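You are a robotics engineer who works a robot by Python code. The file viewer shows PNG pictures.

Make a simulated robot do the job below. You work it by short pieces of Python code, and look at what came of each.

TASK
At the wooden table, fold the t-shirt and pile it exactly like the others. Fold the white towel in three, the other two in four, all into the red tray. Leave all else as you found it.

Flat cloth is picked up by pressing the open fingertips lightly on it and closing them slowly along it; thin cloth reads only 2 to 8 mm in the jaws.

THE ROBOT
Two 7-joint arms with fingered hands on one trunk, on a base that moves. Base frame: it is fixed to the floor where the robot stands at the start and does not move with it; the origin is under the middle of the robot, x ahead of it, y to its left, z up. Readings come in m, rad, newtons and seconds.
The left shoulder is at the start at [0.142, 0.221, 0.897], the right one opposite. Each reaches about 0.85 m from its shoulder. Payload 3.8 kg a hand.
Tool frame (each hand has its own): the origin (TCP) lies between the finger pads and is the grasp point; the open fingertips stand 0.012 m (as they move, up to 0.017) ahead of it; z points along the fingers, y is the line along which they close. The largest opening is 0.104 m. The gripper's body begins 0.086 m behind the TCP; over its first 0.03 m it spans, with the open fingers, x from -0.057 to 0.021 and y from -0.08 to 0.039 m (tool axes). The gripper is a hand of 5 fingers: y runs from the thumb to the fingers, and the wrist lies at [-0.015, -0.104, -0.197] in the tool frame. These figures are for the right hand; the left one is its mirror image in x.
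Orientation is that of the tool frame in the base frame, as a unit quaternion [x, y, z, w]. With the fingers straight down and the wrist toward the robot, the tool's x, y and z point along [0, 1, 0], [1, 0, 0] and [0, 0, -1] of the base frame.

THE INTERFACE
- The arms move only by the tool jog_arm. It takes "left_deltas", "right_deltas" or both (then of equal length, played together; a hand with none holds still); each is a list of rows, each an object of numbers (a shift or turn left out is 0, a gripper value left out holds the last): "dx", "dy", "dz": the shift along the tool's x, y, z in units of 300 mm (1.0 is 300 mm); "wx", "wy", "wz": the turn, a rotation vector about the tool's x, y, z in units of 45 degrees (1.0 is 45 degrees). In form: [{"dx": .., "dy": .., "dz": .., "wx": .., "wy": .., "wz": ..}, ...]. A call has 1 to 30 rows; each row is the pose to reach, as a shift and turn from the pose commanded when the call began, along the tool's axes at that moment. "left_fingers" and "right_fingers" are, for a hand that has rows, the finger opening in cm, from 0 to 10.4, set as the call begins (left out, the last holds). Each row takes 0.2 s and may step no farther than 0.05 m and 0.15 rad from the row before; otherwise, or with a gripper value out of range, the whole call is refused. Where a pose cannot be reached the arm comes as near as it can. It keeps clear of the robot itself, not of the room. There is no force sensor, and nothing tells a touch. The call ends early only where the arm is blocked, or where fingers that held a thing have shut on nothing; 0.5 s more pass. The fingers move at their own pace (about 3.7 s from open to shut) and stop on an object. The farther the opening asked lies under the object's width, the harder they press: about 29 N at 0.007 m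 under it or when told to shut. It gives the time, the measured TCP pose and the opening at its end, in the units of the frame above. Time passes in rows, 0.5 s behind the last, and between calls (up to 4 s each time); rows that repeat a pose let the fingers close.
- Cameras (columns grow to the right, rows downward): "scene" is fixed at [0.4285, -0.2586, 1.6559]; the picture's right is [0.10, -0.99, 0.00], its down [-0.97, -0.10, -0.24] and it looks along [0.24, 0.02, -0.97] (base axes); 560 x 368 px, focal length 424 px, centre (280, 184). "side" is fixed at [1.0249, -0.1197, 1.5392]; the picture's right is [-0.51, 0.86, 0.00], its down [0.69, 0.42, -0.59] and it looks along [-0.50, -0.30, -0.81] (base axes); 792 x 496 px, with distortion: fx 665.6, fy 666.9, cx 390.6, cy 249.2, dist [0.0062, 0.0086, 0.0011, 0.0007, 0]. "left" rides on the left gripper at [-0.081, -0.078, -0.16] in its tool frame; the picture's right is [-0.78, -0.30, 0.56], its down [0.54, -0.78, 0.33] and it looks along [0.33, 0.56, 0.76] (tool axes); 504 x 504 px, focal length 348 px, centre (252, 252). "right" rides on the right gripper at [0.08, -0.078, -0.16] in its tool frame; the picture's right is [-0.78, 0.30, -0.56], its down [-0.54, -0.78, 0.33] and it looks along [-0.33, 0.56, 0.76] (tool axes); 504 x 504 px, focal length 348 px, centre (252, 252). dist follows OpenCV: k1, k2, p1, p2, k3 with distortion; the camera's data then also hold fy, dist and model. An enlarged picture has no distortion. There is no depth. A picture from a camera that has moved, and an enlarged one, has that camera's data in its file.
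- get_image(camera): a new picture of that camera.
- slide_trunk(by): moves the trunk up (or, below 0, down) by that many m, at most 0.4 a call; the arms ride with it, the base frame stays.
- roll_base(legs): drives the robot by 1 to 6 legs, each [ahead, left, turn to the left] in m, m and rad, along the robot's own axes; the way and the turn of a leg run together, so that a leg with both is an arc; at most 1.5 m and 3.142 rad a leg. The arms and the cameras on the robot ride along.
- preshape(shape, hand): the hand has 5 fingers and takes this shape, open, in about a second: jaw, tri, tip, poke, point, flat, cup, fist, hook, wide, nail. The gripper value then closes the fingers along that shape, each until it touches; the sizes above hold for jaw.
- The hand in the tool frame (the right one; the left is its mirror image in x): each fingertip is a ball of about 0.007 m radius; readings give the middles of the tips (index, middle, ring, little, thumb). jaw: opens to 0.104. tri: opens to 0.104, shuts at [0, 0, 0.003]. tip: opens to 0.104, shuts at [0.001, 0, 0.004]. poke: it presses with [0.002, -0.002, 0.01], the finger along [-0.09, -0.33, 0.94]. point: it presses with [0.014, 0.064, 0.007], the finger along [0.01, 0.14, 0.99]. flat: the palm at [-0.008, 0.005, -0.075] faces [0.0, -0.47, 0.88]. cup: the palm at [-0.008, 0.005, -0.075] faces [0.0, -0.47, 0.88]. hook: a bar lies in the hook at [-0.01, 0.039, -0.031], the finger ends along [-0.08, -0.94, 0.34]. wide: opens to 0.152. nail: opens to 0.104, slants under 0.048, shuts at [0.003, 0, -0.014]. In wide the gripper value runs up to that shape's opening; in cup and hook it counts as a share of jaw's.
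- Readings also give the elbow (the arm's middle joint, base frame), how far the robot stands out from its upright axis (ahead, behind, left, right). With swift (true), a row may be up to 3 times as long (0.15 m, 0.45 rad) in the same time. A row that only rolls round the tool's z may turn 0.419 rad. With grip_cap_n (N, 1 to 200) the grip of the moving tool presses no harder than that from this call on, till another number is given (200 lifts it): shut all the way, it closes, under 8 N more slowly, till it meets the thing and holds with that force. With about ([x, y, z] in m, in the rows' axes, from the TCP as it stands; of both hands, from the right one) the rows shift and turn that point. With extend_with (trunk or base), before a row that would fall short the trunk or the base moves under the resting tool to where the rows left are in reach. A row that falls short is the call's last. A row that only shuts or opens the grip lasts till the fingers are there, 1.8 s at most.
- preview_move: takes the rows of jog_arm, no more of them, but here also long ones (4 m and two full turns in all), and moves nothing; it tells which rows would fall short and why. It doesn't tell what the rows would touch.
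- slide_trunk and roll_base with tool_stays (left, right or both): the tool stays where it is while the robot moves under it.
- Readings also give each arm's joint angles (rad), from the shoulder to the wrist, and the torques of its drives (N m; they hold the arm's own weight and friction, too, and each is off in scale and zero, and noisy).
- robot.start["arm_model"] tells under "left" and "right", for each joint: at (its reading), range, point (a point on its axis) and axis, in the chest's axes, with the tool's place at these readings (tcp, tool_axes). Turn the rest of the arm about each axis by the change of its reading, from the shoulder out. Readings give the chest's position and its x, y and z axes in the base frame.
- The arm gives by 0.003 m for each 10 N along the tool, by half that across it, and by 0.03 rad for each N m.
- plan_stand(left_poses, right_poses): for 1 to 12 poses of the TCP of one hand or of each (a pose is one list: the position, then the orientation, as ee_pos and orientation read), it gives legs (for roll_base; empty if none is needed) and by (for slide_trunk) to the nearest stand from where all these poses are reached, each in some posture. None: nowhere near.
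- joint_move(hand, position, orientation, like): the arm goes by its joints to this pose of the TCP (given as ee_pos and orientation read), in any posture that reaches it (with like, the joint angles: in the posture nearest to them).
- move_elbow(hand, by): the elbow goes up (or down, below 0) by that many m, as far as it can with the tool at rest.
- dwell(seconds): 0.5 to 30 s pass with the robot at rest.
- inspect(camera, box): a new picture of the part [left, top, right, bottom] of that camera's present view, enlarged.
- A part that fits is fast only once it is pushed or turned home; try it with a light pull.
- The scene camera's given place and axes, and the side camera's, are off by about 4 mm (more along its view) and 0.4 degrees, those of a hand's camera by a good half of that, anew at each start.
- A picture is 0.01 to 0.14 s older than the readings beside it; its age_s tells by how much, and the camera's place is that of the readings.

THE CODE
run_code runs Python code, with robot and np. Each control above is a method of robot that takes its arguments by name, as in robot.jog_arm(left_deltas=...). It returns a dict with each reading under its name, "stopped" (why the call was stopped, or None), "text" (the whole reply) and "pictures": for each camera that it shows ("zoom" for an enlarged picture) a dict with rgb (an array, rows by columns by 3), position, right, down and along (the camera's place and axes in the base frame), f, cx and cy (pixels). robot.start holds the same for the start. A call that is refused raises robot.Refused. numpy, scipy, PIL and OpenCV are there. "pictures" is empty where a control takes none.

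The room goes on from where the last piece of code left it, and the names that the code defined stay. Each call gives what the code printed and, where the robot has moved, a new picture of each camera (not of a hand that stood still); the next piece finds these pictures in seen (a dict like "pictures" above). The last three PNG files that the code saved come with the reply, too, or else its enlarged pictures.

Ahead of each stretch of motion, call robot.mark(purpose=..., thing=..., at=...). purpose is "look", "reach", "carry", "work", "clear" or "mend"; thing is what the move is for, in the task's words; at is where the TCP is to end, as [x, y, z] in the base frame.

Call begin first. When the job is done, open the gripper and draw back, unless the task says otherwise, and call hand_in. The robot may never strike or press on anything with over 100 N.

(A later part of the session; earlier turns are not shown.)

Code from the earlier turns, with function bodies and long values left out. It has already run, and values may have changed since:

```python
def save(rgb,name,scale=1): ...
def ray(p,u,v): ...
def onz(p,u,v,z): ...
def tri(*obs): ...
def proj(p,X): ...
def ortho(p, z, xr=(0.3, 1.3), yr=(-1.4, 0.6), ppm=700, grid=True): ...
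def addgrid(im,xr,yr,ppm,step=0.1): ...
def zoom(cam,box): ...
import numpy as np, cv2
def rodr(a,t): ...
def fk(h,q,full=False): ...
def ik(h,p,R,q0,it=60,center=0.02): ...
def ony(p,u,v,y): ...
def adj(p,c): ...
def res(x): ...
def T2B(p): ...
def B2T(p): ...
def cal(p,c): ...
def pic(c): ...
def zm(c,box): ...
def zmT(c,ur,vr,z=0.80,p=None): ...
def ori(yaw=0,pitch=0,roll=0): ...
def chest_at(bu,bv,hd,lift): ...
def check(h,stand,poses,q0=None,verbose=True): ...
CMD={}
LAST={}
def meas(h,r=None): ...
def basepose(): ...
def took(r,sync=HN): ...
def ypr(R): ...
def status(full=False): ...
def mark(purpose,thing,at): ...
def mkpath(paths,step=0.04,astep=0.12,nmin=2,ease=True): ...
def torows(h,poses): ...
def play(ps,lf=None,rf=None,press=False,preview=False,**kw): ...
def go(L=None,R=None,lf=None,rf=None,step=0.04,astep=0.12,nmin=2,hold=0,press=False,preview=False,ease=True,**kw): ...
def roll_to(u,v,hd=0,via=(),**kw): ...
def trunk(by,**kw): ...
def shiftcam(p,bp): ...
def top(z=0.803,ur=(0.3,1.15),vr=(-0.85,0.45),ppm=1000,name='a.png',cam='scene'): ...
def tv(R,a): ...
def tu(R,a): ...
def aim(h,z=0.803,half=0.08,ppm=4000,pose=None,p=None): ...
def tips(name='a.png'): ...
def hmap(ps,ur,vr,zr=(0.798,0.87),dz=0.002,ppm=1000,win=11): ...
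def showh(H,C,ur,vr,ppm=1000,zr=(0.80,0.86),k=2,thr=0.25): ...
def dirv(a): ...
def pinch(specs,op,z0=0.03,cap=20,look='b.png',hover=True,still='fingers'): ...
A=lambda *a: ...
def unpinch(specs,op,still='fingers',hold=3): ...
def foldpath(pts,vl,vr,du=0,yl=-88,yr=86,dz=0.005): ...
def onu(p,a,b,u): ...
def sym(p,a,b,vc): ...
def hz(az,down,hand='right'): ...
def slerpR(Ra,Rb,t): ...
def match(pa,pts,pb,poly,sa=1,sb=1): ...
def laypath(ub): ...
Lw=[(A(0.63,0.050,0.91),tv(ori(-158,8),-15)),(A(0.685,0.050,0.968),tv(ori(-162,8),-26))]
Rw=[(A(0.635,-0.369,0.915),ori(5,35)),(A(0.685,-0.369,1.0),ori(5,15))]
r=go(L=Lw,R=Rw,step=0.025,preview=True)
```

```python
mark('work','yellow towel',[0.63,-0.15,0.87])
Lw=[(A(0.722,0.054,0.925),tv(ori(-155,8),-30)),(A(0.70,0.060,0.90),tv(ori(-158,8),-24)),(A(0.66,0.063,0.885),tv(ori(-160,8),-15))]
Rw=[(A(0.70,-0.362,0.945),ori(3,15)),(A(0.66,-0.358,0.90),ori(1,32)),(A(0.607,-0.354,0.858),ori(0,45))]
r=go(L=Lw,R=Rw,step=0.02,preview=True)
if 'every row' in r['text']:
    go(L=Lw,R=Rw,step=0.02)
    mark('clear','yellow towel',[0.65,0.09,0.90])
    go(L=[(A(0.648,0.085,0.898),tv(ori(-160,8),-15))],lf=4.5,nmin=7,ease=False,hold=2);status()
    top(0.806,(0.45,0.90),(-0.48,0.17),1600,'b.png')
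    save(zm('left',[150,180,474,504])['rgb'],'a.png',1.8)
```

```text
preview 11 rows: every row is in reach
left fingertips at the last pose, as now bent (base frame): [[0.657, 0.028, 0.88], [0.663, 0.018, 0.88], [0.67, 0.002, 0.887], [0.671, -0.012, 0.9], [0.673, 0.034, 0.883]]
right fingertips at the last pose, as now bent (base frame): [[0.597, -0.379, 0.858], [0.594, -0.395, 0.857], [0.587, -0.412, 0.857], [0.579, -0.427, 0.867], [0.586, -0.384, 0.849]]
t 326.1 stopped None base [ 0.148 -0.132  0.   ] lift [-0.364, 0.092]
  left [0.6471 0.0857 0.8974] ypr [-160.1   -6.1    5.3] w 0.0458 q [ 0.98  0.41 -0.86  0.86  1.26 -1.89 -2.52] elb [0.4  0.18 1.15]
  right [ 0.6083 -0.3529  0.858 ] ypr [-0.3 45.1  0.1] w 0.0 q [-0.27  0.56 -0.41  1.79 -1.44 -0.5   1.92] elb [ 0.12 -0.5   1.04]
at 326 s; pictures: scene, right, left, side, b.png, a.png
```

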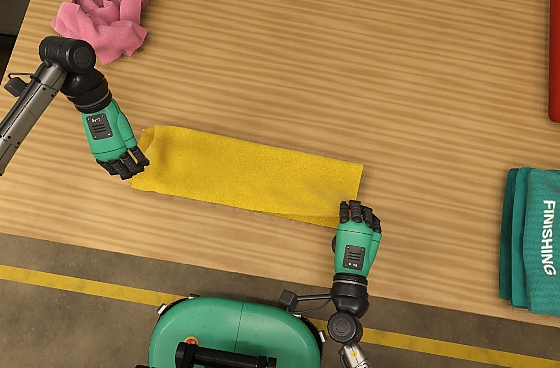

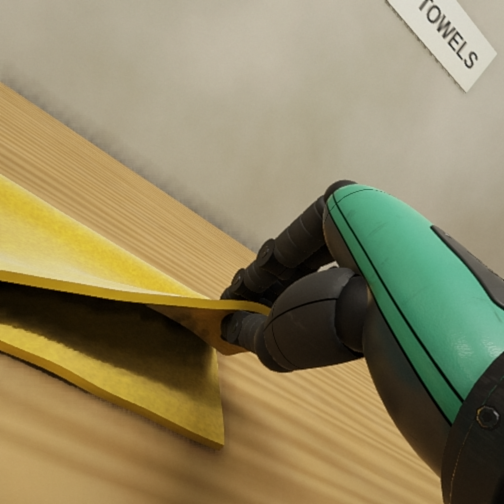

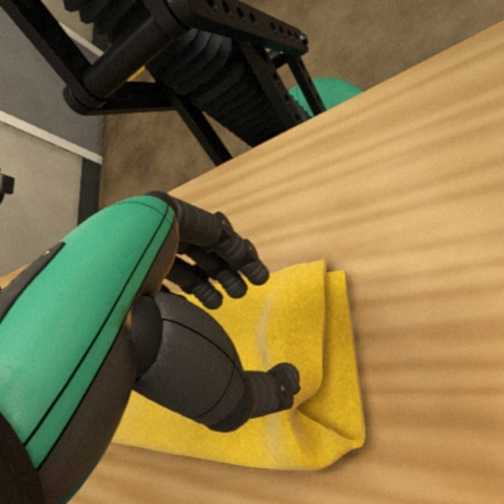

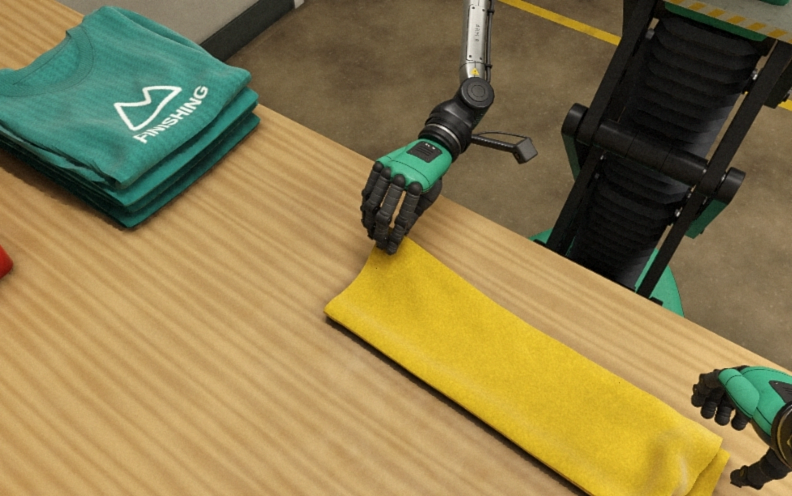

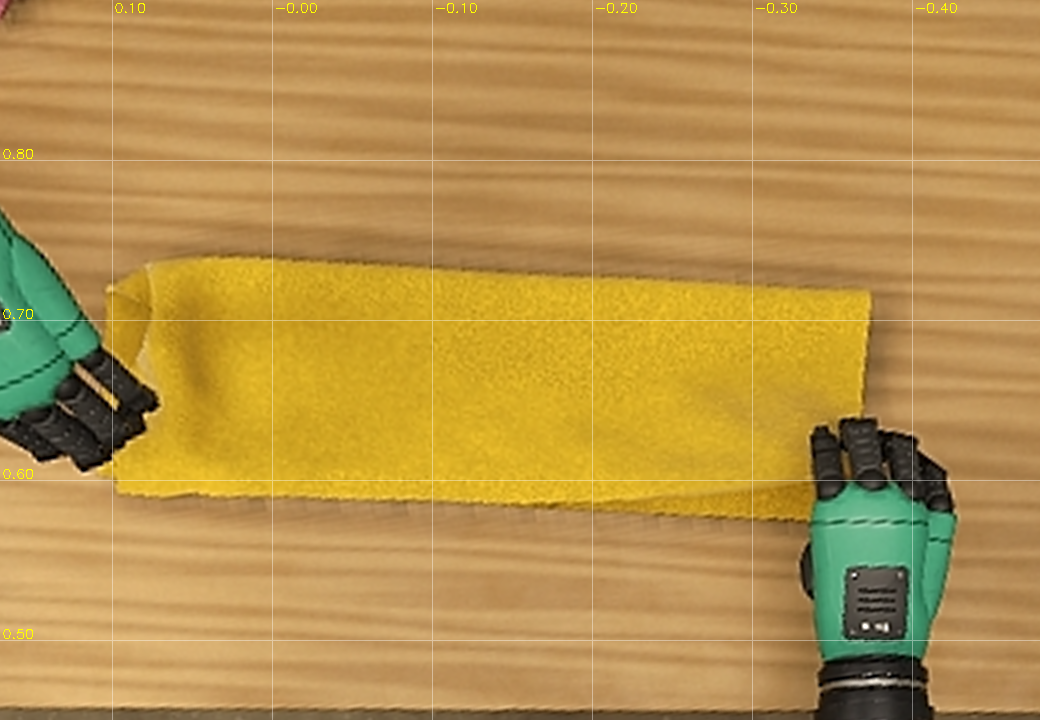

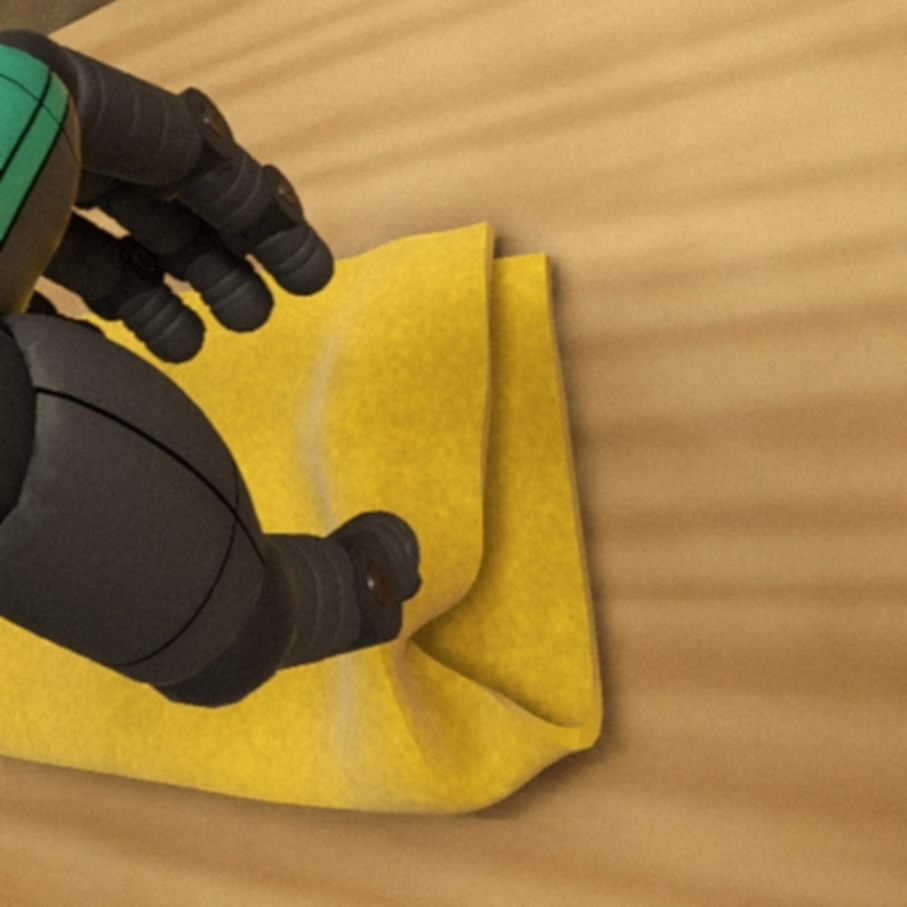

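```python
mark('clear','yellow towel',[0.57,-0.37,0.87])
go(R=[(A(0.597,-0.353,0.848),ori(0,48))],step=0.012)
go(R=[(A(0.592,-0.356,0.850),ori(0,48)),(A(0.562,-0.375,0.862),ori(0,46))],rf=3.5,nmin=6,ease=False,hold=1)
status()
top(0.806,(0.45,0.90),(-0.48,0.17),1600,'b.png')
```

```text
t 328.6 stopped None base [ 0.148 -0.132  0.   ] lift [-0.364, 0.092]
  left [0.647  0.0853 0.8976] ypr [-160.1   -6.1    5.3] w 0.0458 q [ 0.98  0.41 -0.86  0.86  1.26 -1.89 -2.52] elb [0.4  0.18 1.15]
  right [ 0.5614 -0.3742  0.8625] ypr [ 0.6 46.4 -0.1] w 0.0353 q [-0.43  0.68 -0.4   1.89 -1.58 -0.58  2.1 ] elb [ 0.09 -0.53  1.07]
at 329 s; pictures: scene, right, side, b.png
```

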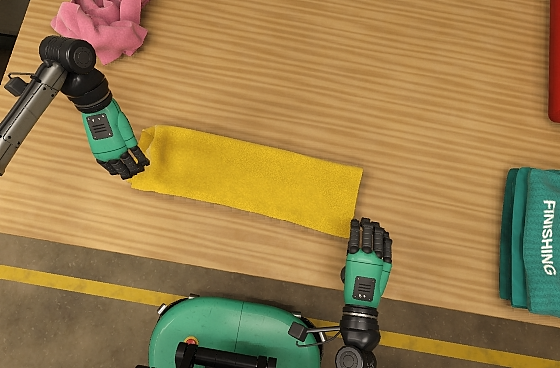

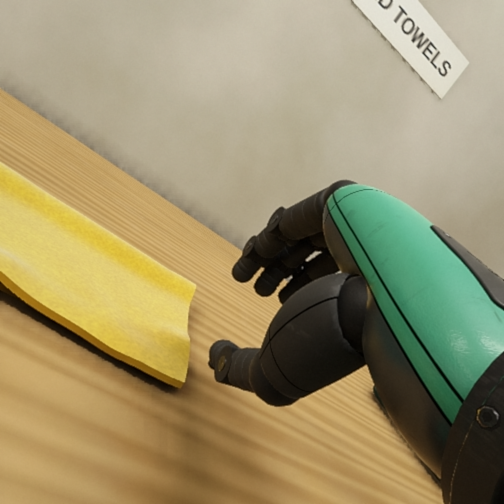

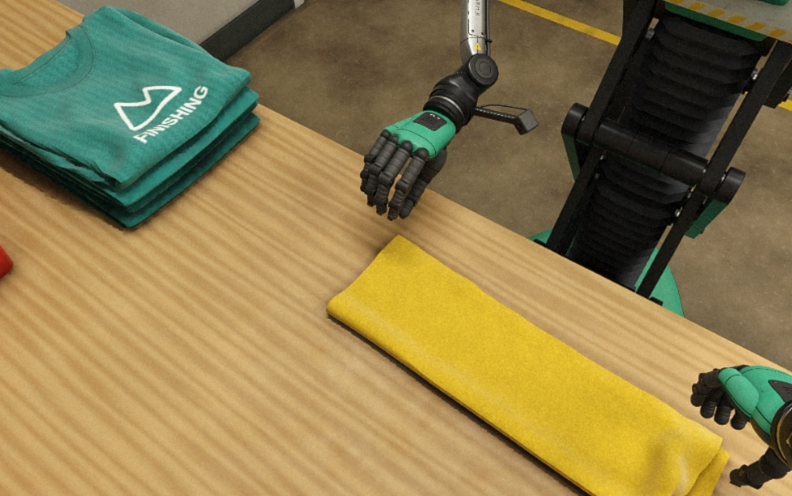

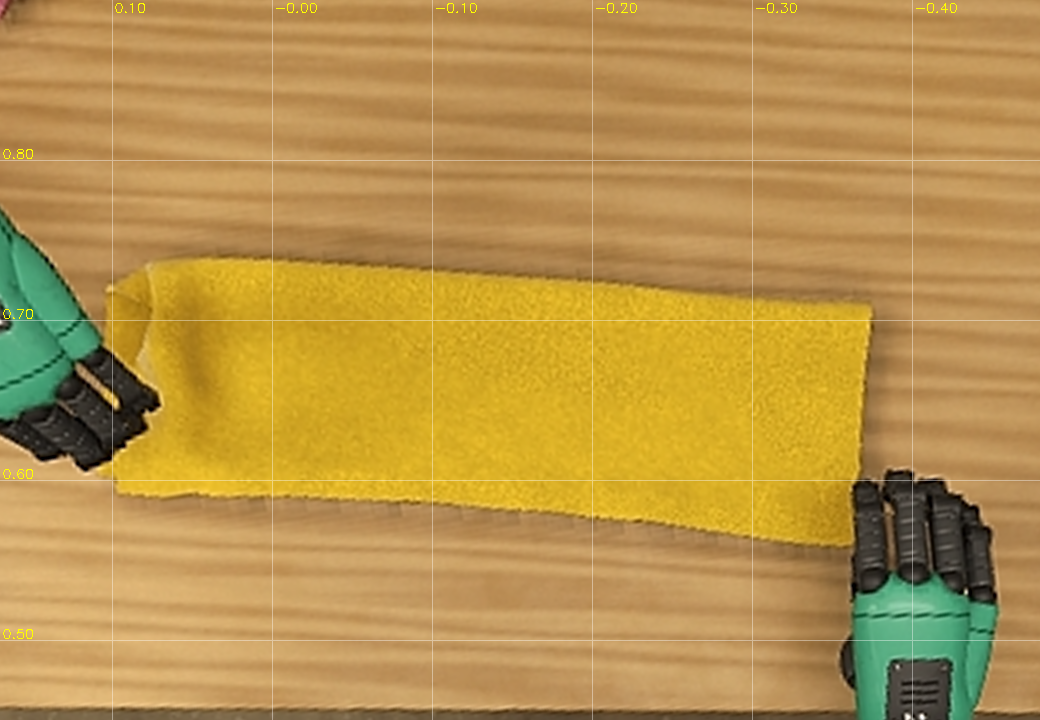

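```python
mark('reach','yellow towel',[0.66,0.085,0.88])
Rr2=ori(86,0)
Lw=[(A(0.62,0.16,0.98),ori(-120,3)),(A(0.55,0.30,1.08),ori(-65,5))]
Rw=[(A(0.57,-0.27,0.96),slerpR(CMD['right'][1],Rr2,0.45)),(A(0.593,0.05,0.99),Rr2)]
r=go(L=Lw,R=Rw,preview=True)
if 'every row' in r['text']:
    go(L=Lw,R=Rw,rf=5,step=0.045,astep=0.13)
    trunk(-0.11);roll_to(0.215,-0.10,0);status()
    save(aim('right',0.81,0.1,3500),'a.png')
    top(0.808,(0.45,0.90),(-0.48,0.17),1600,'b.png')
```

```text
preview 17 rows: every row is in reach
left fingertips at the last pose, as now bent (base frame): [[0.572, 0.241, 1.079], [0.587, 0.247, 1.079], [0.602, 0.253, 1.083], [0.617, 0.258, 1.095], [0.554, 0.299, 1.075]]
right fingertips at the last pose, as now bent (base frame): [[0.595, 0.044, 0.986], [0.612, 0.042, 0.986], [0.627, 0.04, 0.99], [0.644, 0.04, 1.002], [0.594, -0.008, 0.987]]
t 335.7 stopped None base [ 0.218 -0.106  0.286] lift [-0.253, 0.203]
  left [0.6192 0.332  0.97  ] ypr [-65.1   4.7  -0.2] w 0.0456 q [ 0.11  1.02  0.45  1.66  1.71 -1.72 -1.09] elb [0.29 0.37 1.04]
  right [0.6642 0.0812 0.8793] ypr [86.  -0.1  0.5] w 0.0483 q [ 1.04 -0.   -1.06  1.35  1.08 -1.24 -0.43] elb [ 0.5  -0.3   1.01]
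at 336 s; pictures: scene, right, left, side, a.png, b.png
```

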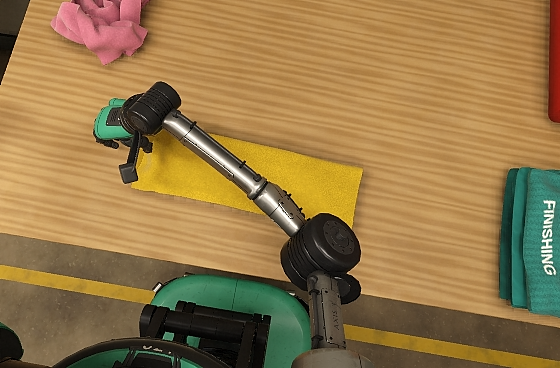

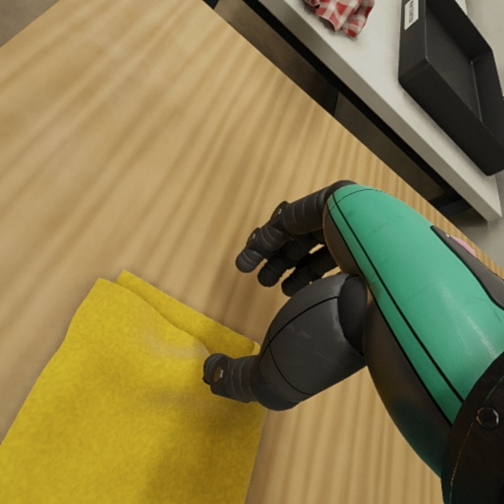

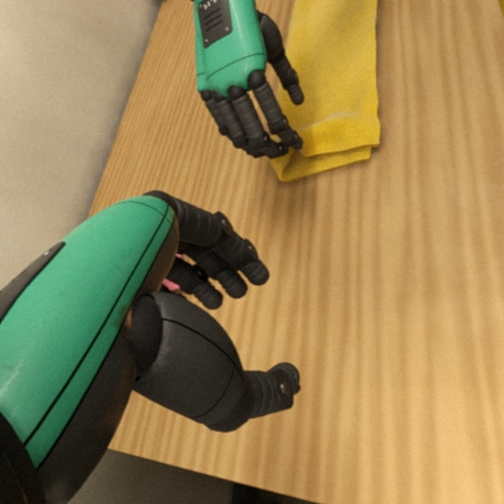

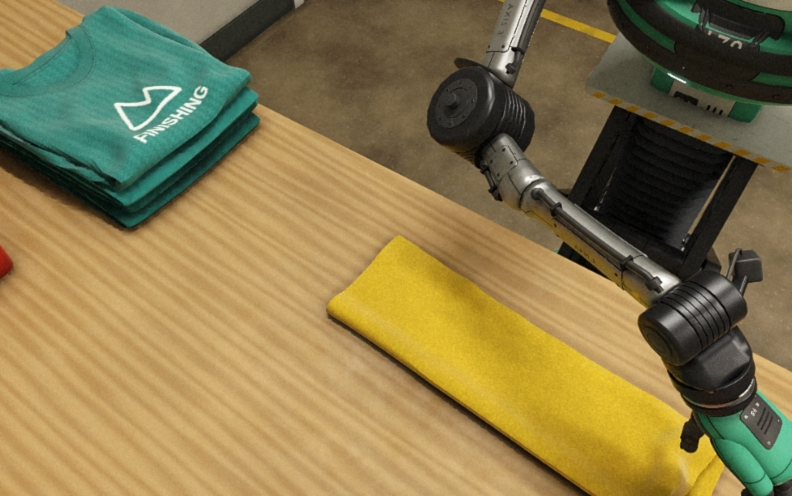

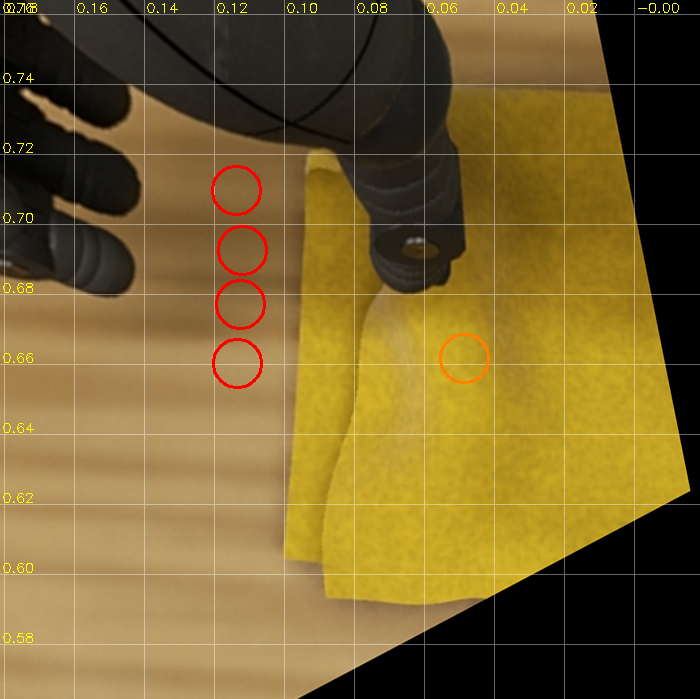

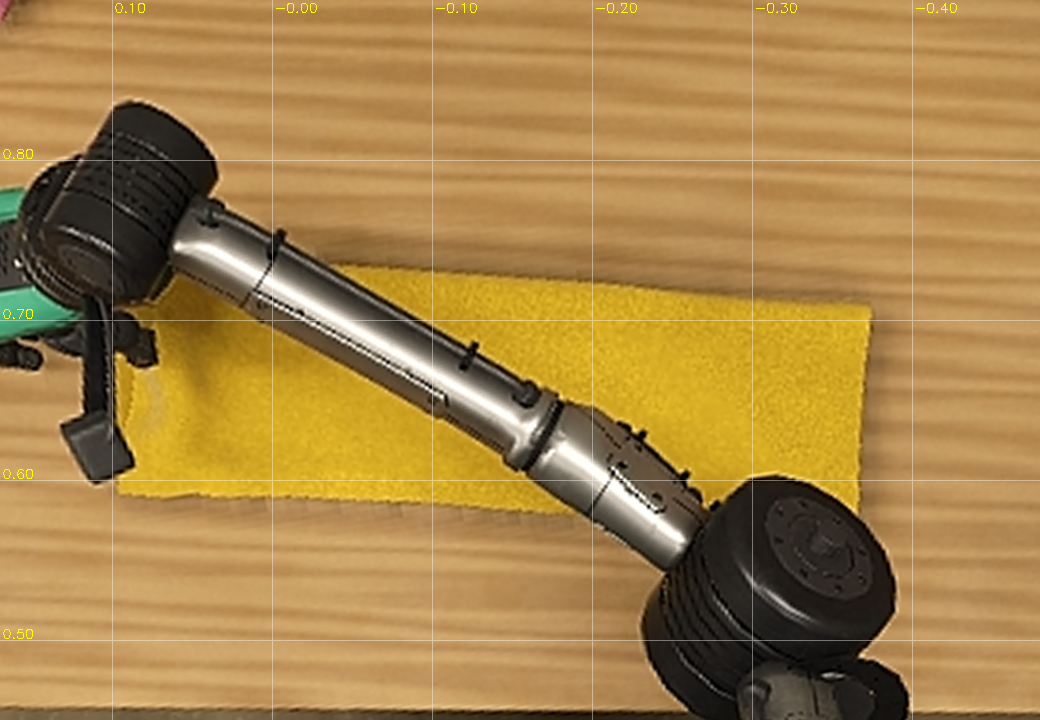

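```python
Rr2=ori(86.5,0)
sp={'right':(A(0.659,0.074,0.812),Rr2)}
pinch(sp,5.0,hover=False,still='thumb')
status(True);save(zm('right',[60,200,360,500])['rgb'],'a.png',1.6)
```

```text
off right [-0.0013 -0.      0.0025] 0.004
  off right [-0.0016  0.0007  0.0036] 0.005
right w 0.0 tips y [0.0056, 0.0064, 0.0007, 0.0011, -0.0145]
t 339.5 stopped None base [ 0.217 -0.106  0.286] lift [-0.253, 0.203]
  left [0.6178 0.3315 0.9709] ypr [-65.1   4.7  -0.1] w 0.0456 q [ 0.11  1.02  0.45  1.66  1.71 -1.72 -1.09] elb [0.29 0.37 1.04]
    tips [[-0.0059, 0.0301, 0.0043], [0.0112, 0.0305, 0.0037], [0.027, 0.0307, 0.0001], [0.0427, 0.0314, -0.0119], [-0.0004, -0.0309, 0.0035]] tq [8.11, 10.61, 8.11, 3.52, 0.91, 0.32, 0.22]
  right [0.6561 0.0523 0.8156] ypr [86.3  0.  -0.2] w 0.0 q [ 0.92  0.09 -1.09  1.38  1.05 -1.14 -0.51] elb [ 0.48 -0.33  0.99]
    tips [[0.0056, 0.0056, 0.005], [-0.0109, 0.0064, 0.005], [-0.0268, 0.0007, 0.0007], [-0.0436, 0.0011, -0.0118], [0.001, -0.0145, 0.0041]] tq [9.12, -1.84, 3.03, 3.16, -0.04, 0.19, -0.13]
at 340 s; pictures: scene, right, side, b.png, a.png
```

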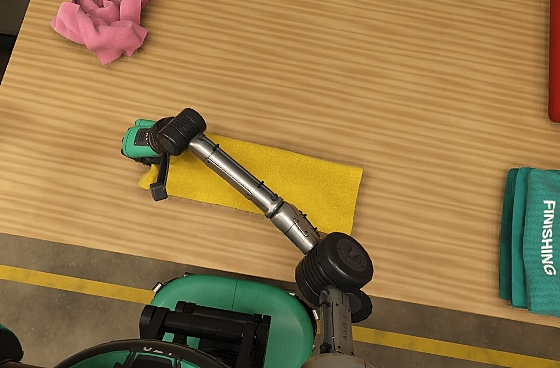

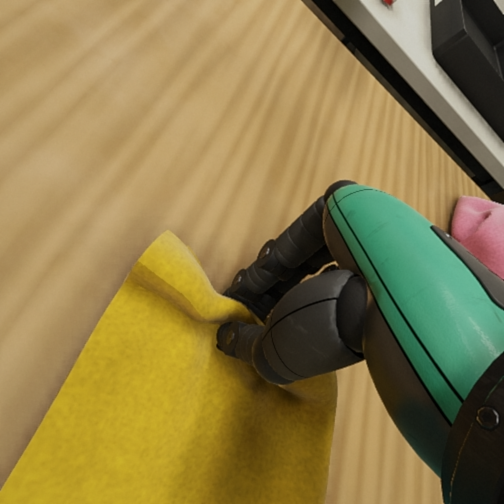

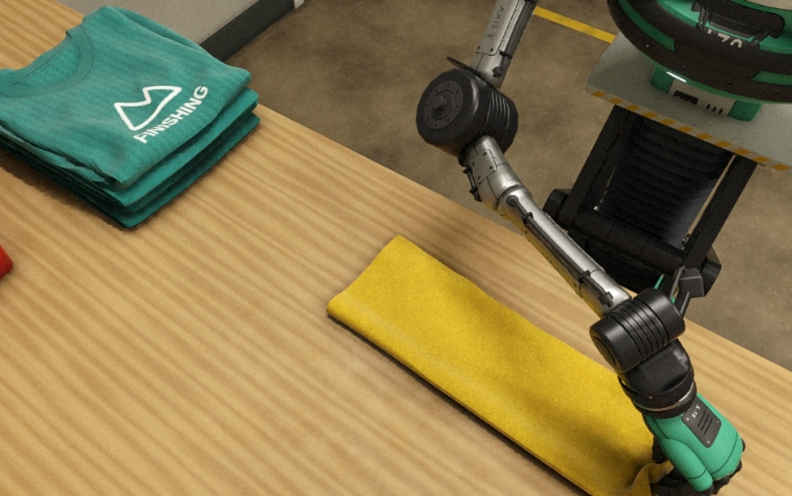

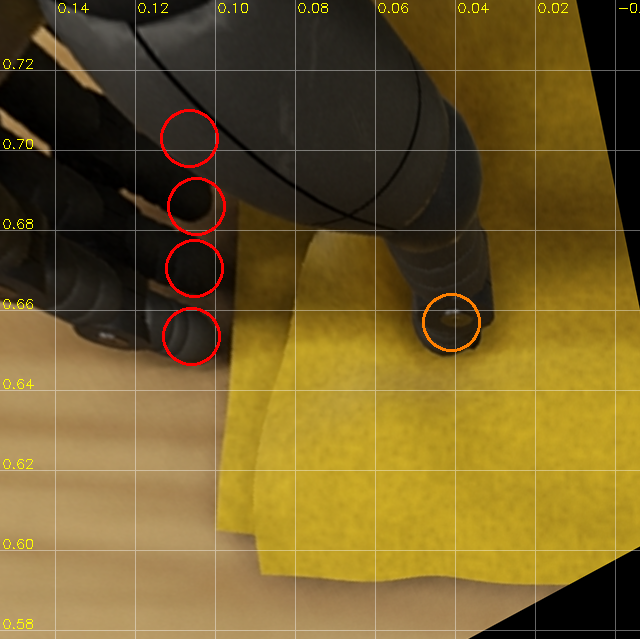

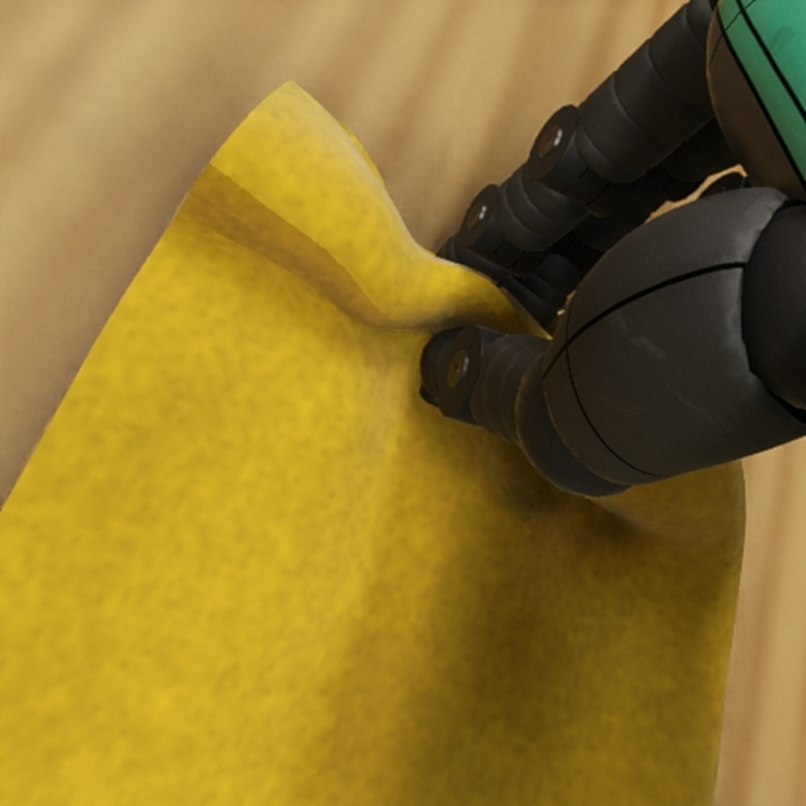

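```python
mark('work','yellow towel',[0.637,-0.29,0.87])
Rw=[(A(0.655,0.035,0.845),ori(86.5,6)),(A(0.651,-0.035,0.91),ori(86.5,22))]
go(R=Rw,step=0.025);status()
save(zm('left',[170,0,430,230])['rgb'],'a.png',1.7)
```

```text
t 341.4 stopped None base [ 0.217 -0.106  0.286] lift [-0.253, 0.203]
  left [0.6182 0.3318 0.9706] ypr [-65.1   4.7  -0.1] w 0.0456 q [ 0.11  1.02  0.45  1.66  1.71 -1.72 -1.09] elb [0.29 0.37 1.04]
  right [ 0.6499 -0.0353  0.9109] ypr [86.3 21.9  0. ] w 0.0 q [ 0.73  0.46 -0.79  1.81  1.4  -1.06 -0.7 ] elb [ 0.43 -0.44  0.97]
at 341 s; pictures: scene, right, side, a.png
```

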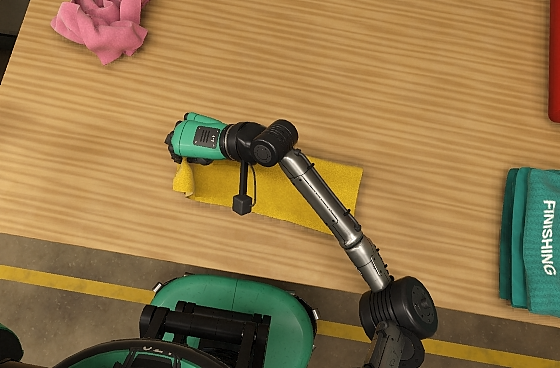

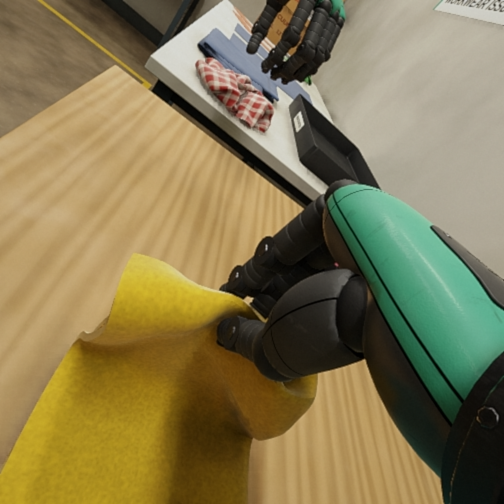

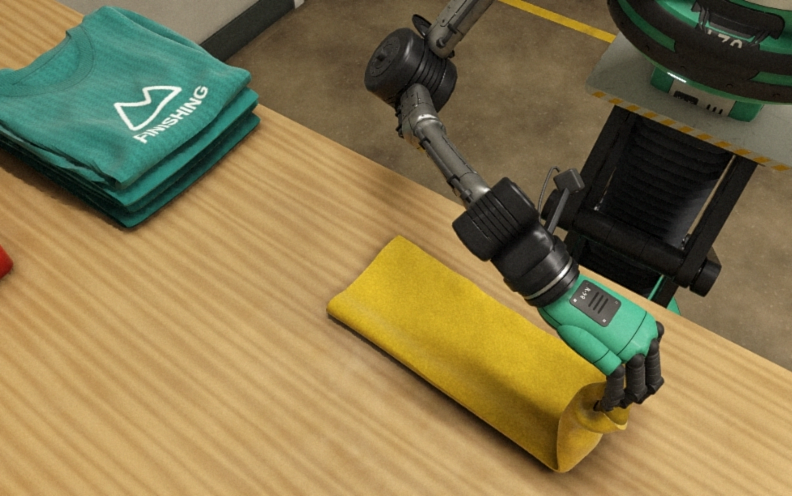

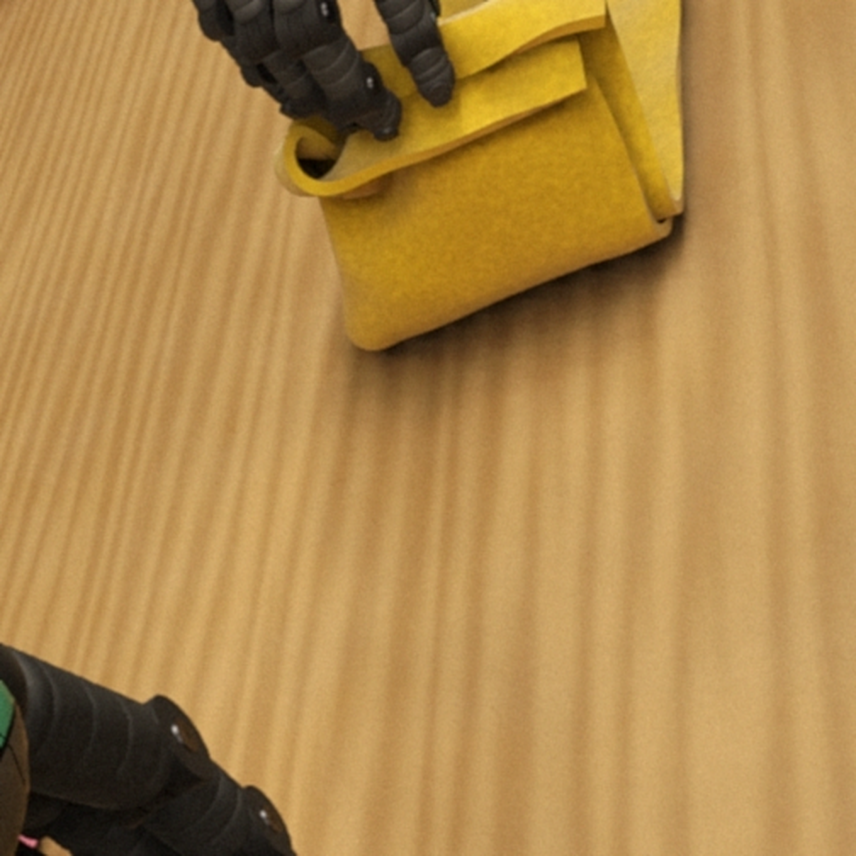

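```python
Rw=[(A(0.645,-0.125,0.972),ori(86.5,40)),(A(0.640,-0.21,0.93),ori(86.5,52)),(A(0.636,-0.28,0.878),ori(86.5,56))]
check('right',(0.217,-0.106,0,0.253),Rw+[(A(0.634,-0.35,0.88),ori(86.5,56))],q0=LAST['right_joint angles'])
r=go(R=Rw,step=0.025,preview=True)
if 'every row' in r['text']:
    go(R=Rw,step=0.025);status()
    top(0.815,(0.48,0.80),(-0.48,0.02),2200,'b.png')
    save(zm('side',[280,170,600,450])['rgb'],'a.png',1.5)
```

```text
right [ 0.64 -0.12  0.97] err 0.000 0.00 q [ 0.46  0.58 -0.4   1.89  1.82 -1.12 -1.01] margin 0.62 j4 elbow [ 0.37 -0.48  0.96]
right [ 0.64 -0.21  0.93] err 0.000 0.00 q [ 0.22  0.47 -0.07  1.71  2.   -1.39 -1.34] margin 0.61 j6 elbow [ 0.32 -0.46  0.92]
right [ 0.64 -0.28  0.88] err 0.000 0.00 q [ 0.2   0.52 -0.02  1.45  2.14 -1.56 -1.58] margin 0.45 j6 elbow [ 0.31 -0.47  0.93]
right [ 0.63 -0.35  0.88] err 0.000 0.00 q [ 0.24  0.66 -0.02  1.3   2.27 -1.67 -1.65] margin 0.34 j6 elbow [ 0.32 -0.5   0.95]
preview 14 rows: every row is in reach
right fingertips at the last pose, as now bent (base frame): [[0.614, -0.305, 0.879], [0.635, -0.306, 0.88], [0.648, -0.316, 0.877], [0.663, -0.327, 0.885], [0.621, -0.317, 0.864]]
t 344.6 stopped None base [ 0.217 -0.106  0.286] lift [-0.253, 0.203]
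  left [0.6183 0.3318 0.9706] ypr [-65.1   4.7  -0.1] w 0.0456 q [ 0.11  1.02  0.45  1.66  1.71 -1.72 -1.09] elb [0.29 0.37 1.04]
  right [ 0.6367 -0.2803  0.8769] ypr [87.  56.2 -0.2] w 0.0 q [ 0.21  0.64 -0.12  1.46  2.27 -1.48 -1.64] elb [ 0.31 -0.5   0.94]
at 345 s; pictures: scene, right, side, b.png, a.png
```

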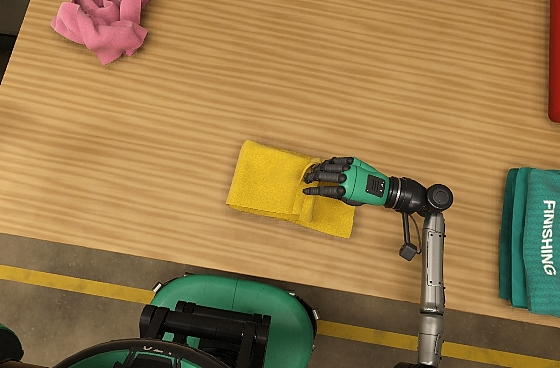

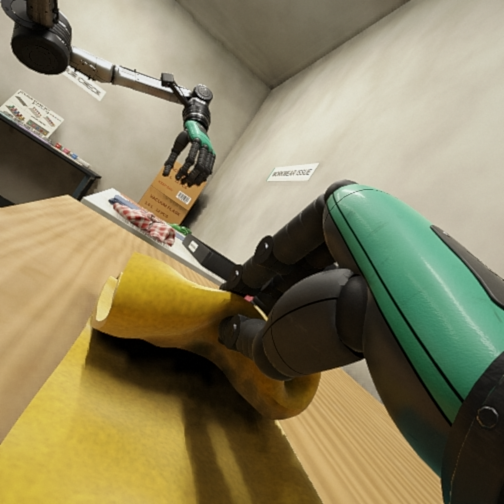

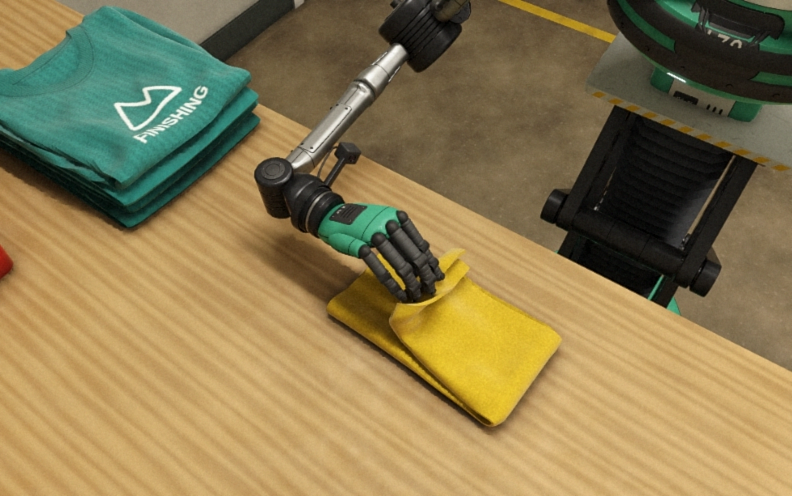

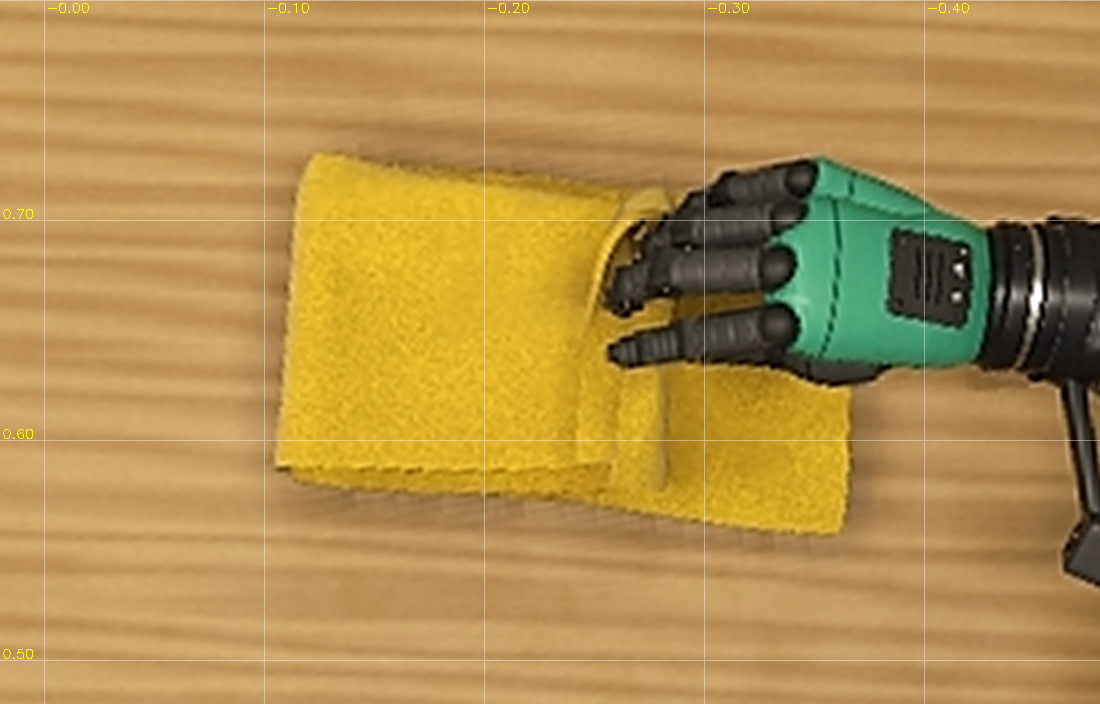

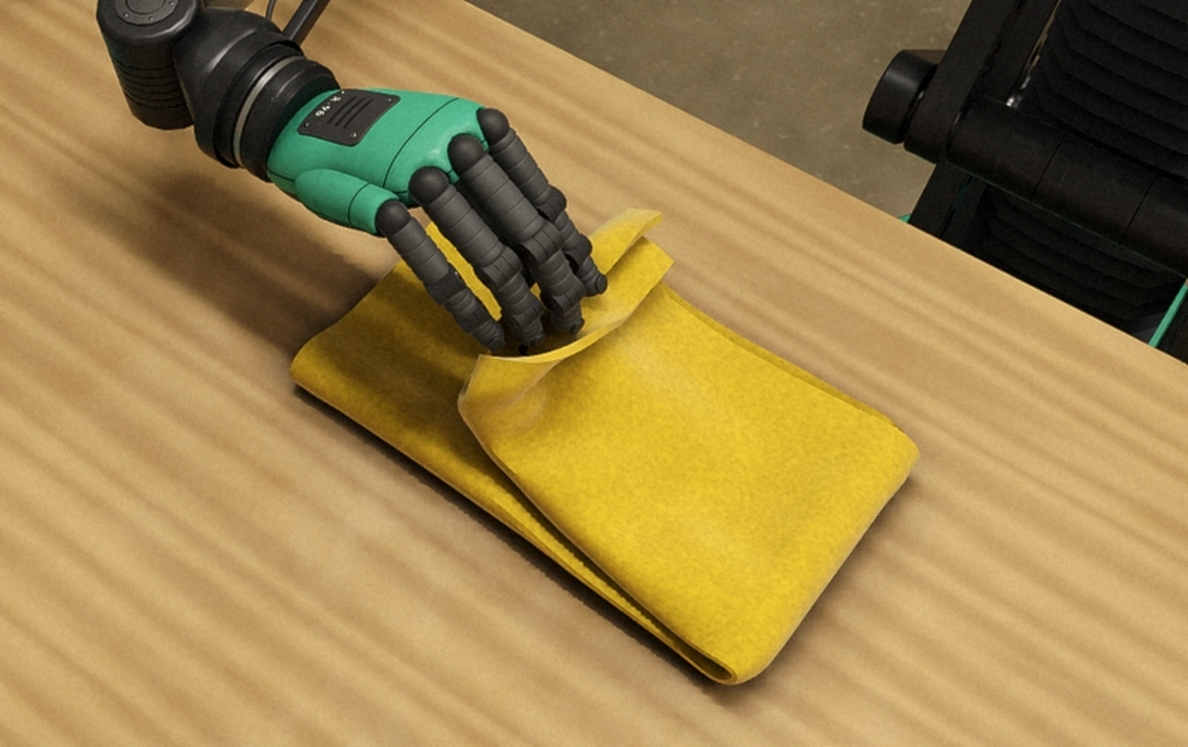

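```python
go(R=[(A(0.632,-0.314,0.868),ori(86.5,58))],step=0.015)
im1=ortho(pic('scene'),0.815,(0.48,0.80),(-0.48,0.02),1400)
mark('clear','yellow towel',[0.63,-0.375,0.89])
go(R=[(A(0.632,-0.322,0.872),ori(86.5,57)),(A(0.629,-0.378,0.892),ori(86.5,48))],rf=4.5,nmin=8,ease=False,hold=1);status()
im2=ortho(pic('scene'),0.815,(0.48,0.80),(-0.48,0.02),1400);save(np.hstack([im1,im2]),'b.png')
save(zm('side',[280,170,600,450])['rgb'],'a.png',1.5)
```

```text
t 347.8 stopped None base [ 0.217 -0.106  0.286] lift [-0.253, 0.203]
  left [0.6181 0.3317 0.9706] ypr [-65.1   4.7  -0.1] w 0.0456 q [ 0.11  1.02  0.45  1.66  1.71 -1.72 -1.09] elb [0.29 0.37 1.04]
  right [ 0.6295 -0.3779  0.8926] ypr [86.6 47.9 -0.1] w 0.0462 q [ 0.21  0.82 -0.03  1.4   2.3  -1.61 -1.62] elb [ 0.31 -0.54  0.98]
at 348 s; pictures: scene, right, side, b.png, a.png
```

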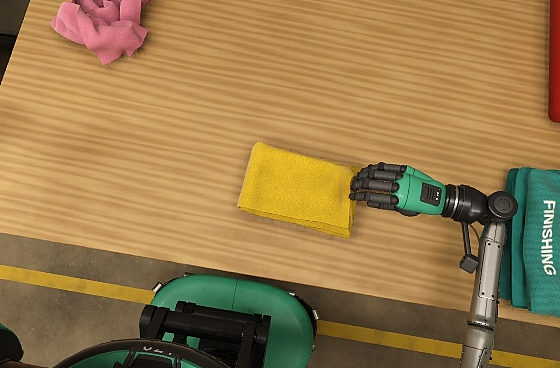

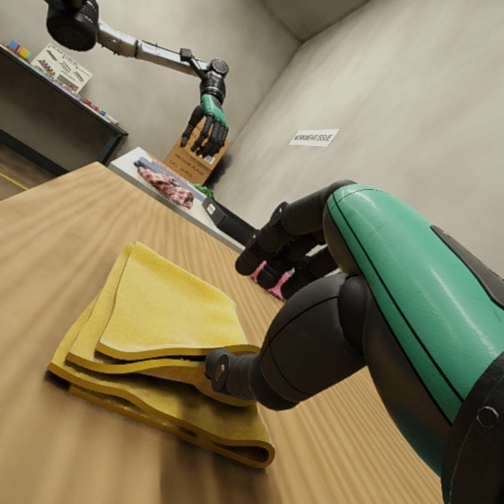

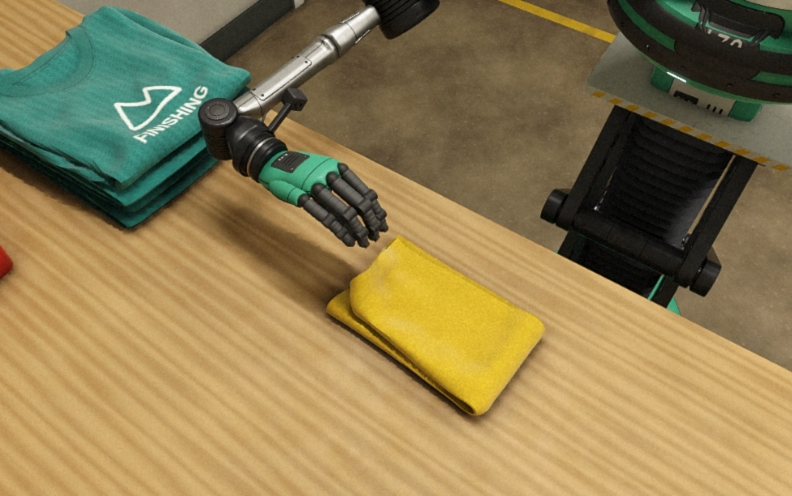

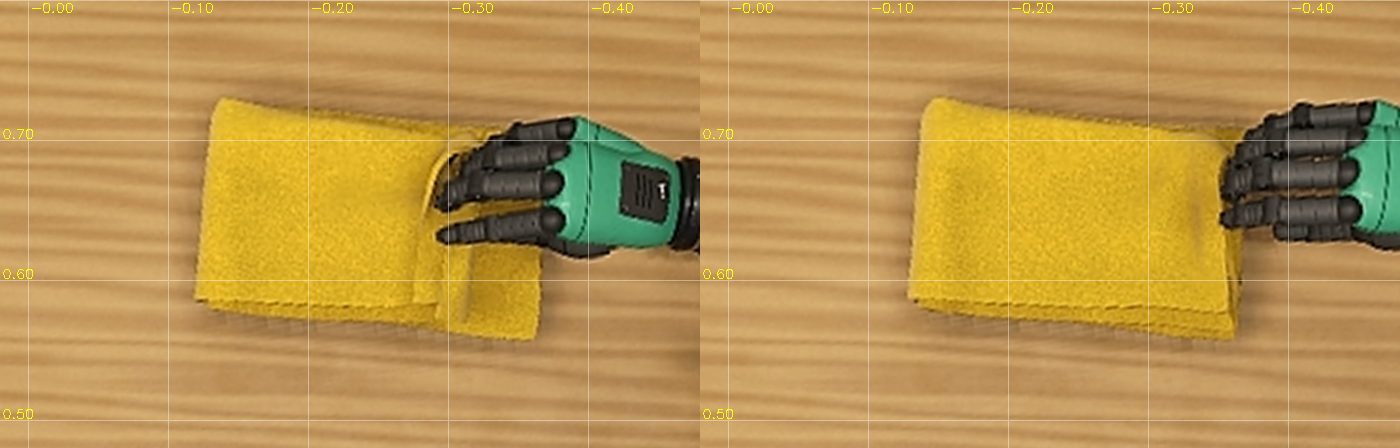

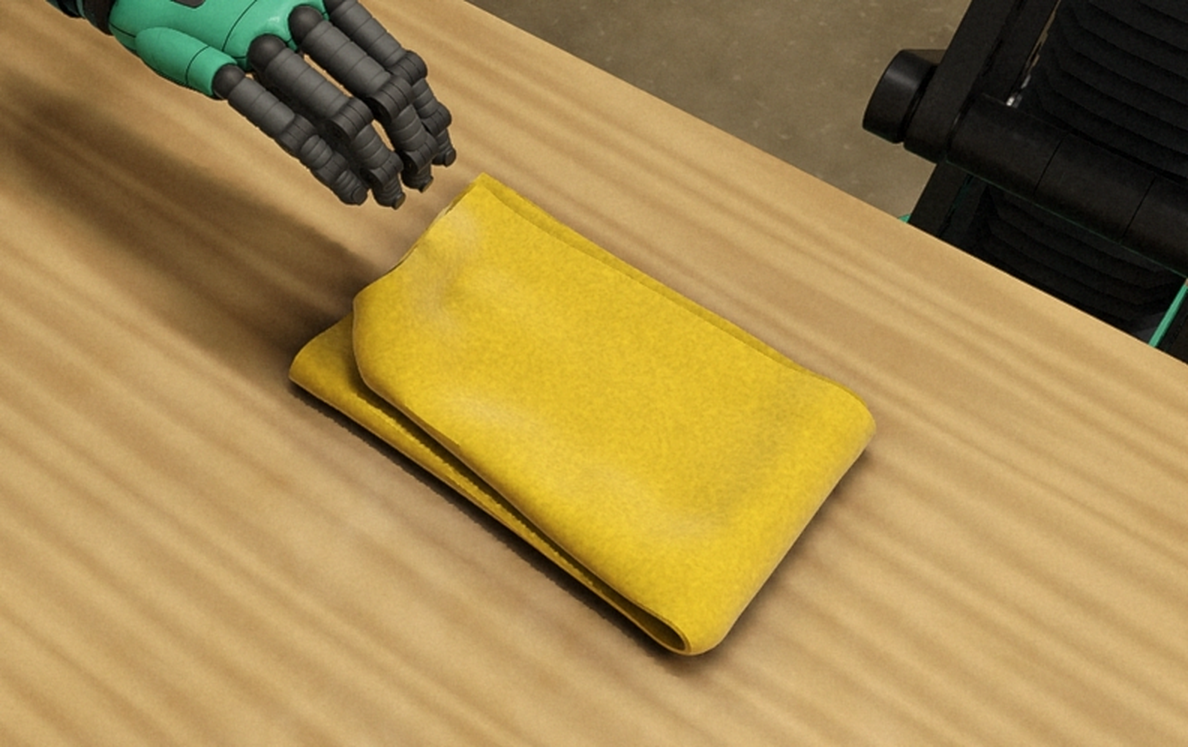

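```python
save(zm('right',[30,220,290,480])['rgb'],'c.png',1.6)
mark('reach','yellow towel',[0.635,-0.25,0.82])
RL=tv(ori(-95,7),-3);RR=tv(ori(85,7),-3)
pl=A(0.643,-0.164,0.862);pr=A(0.627,-0.347,0.862)
Lw=[(A(0.63,0.08,0.95),ori(-80,5)),(pl,RL)];Rw=[(A(0.628,-0.362,0.90),ori(86,25)),(pr,RR)]
r=go(L=Lw+[(A(0.641,-0.186,0.82),RL)],R=Rw+[(A(0.629,-0.325,0.816),RR)],preview=True)
if 'every row' in r['text']:
    go(L=Lw,R=Rw,lf=5,rf=5,step=0.045);status()
    save(np.hstack([aim('left',0.812,0.09,3500),aim('right',0.812,0.09,3500)]),'a.png')
```

```text
preview 16 rows: every row is in reach
left fingertips at the last pose, as now bent (base frame): [[0.62, -0.248, 0.819], [0.637, -0.251, 0.82], [0.652, -0.252, 0.825], [0.667, -0.255, 0.838], [0.635, -0.189, 0.813]]
right fingertips at the last pose, as now bent (base frame): [[0.609, -0.326, 0.816], [0.626, -0.328, 0.817], [0.641, -0.331, 0.821], [0.656, -0.333, 0.835], [0.607, -0.387, 0.809]]
t 351.0 stopped None base [ 0.217 -0.106  0.286] lift [-0.253, 0.203]
  left [ 0.6422 -0.1648  0.862 ] ypr [-95.2   6.6   2.9] w 0.0487 q [ 0.7   0.3  -0.77  1.73  1.16 -1.35 -0.8 ] elb [0.44 0.18 0.95]
  right [ 0.6269 -0.3466  0.8618] ypr [85.5  7.3 -3. ] w 0.0491 q [ 0.25  1.07 -0.25  1.88  1.75 -1.26 -1.2 ] elb [ 0.31 -0.58  1.04]
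at 351 s; pictures: scene, right, left, side, c.png, a.png
```

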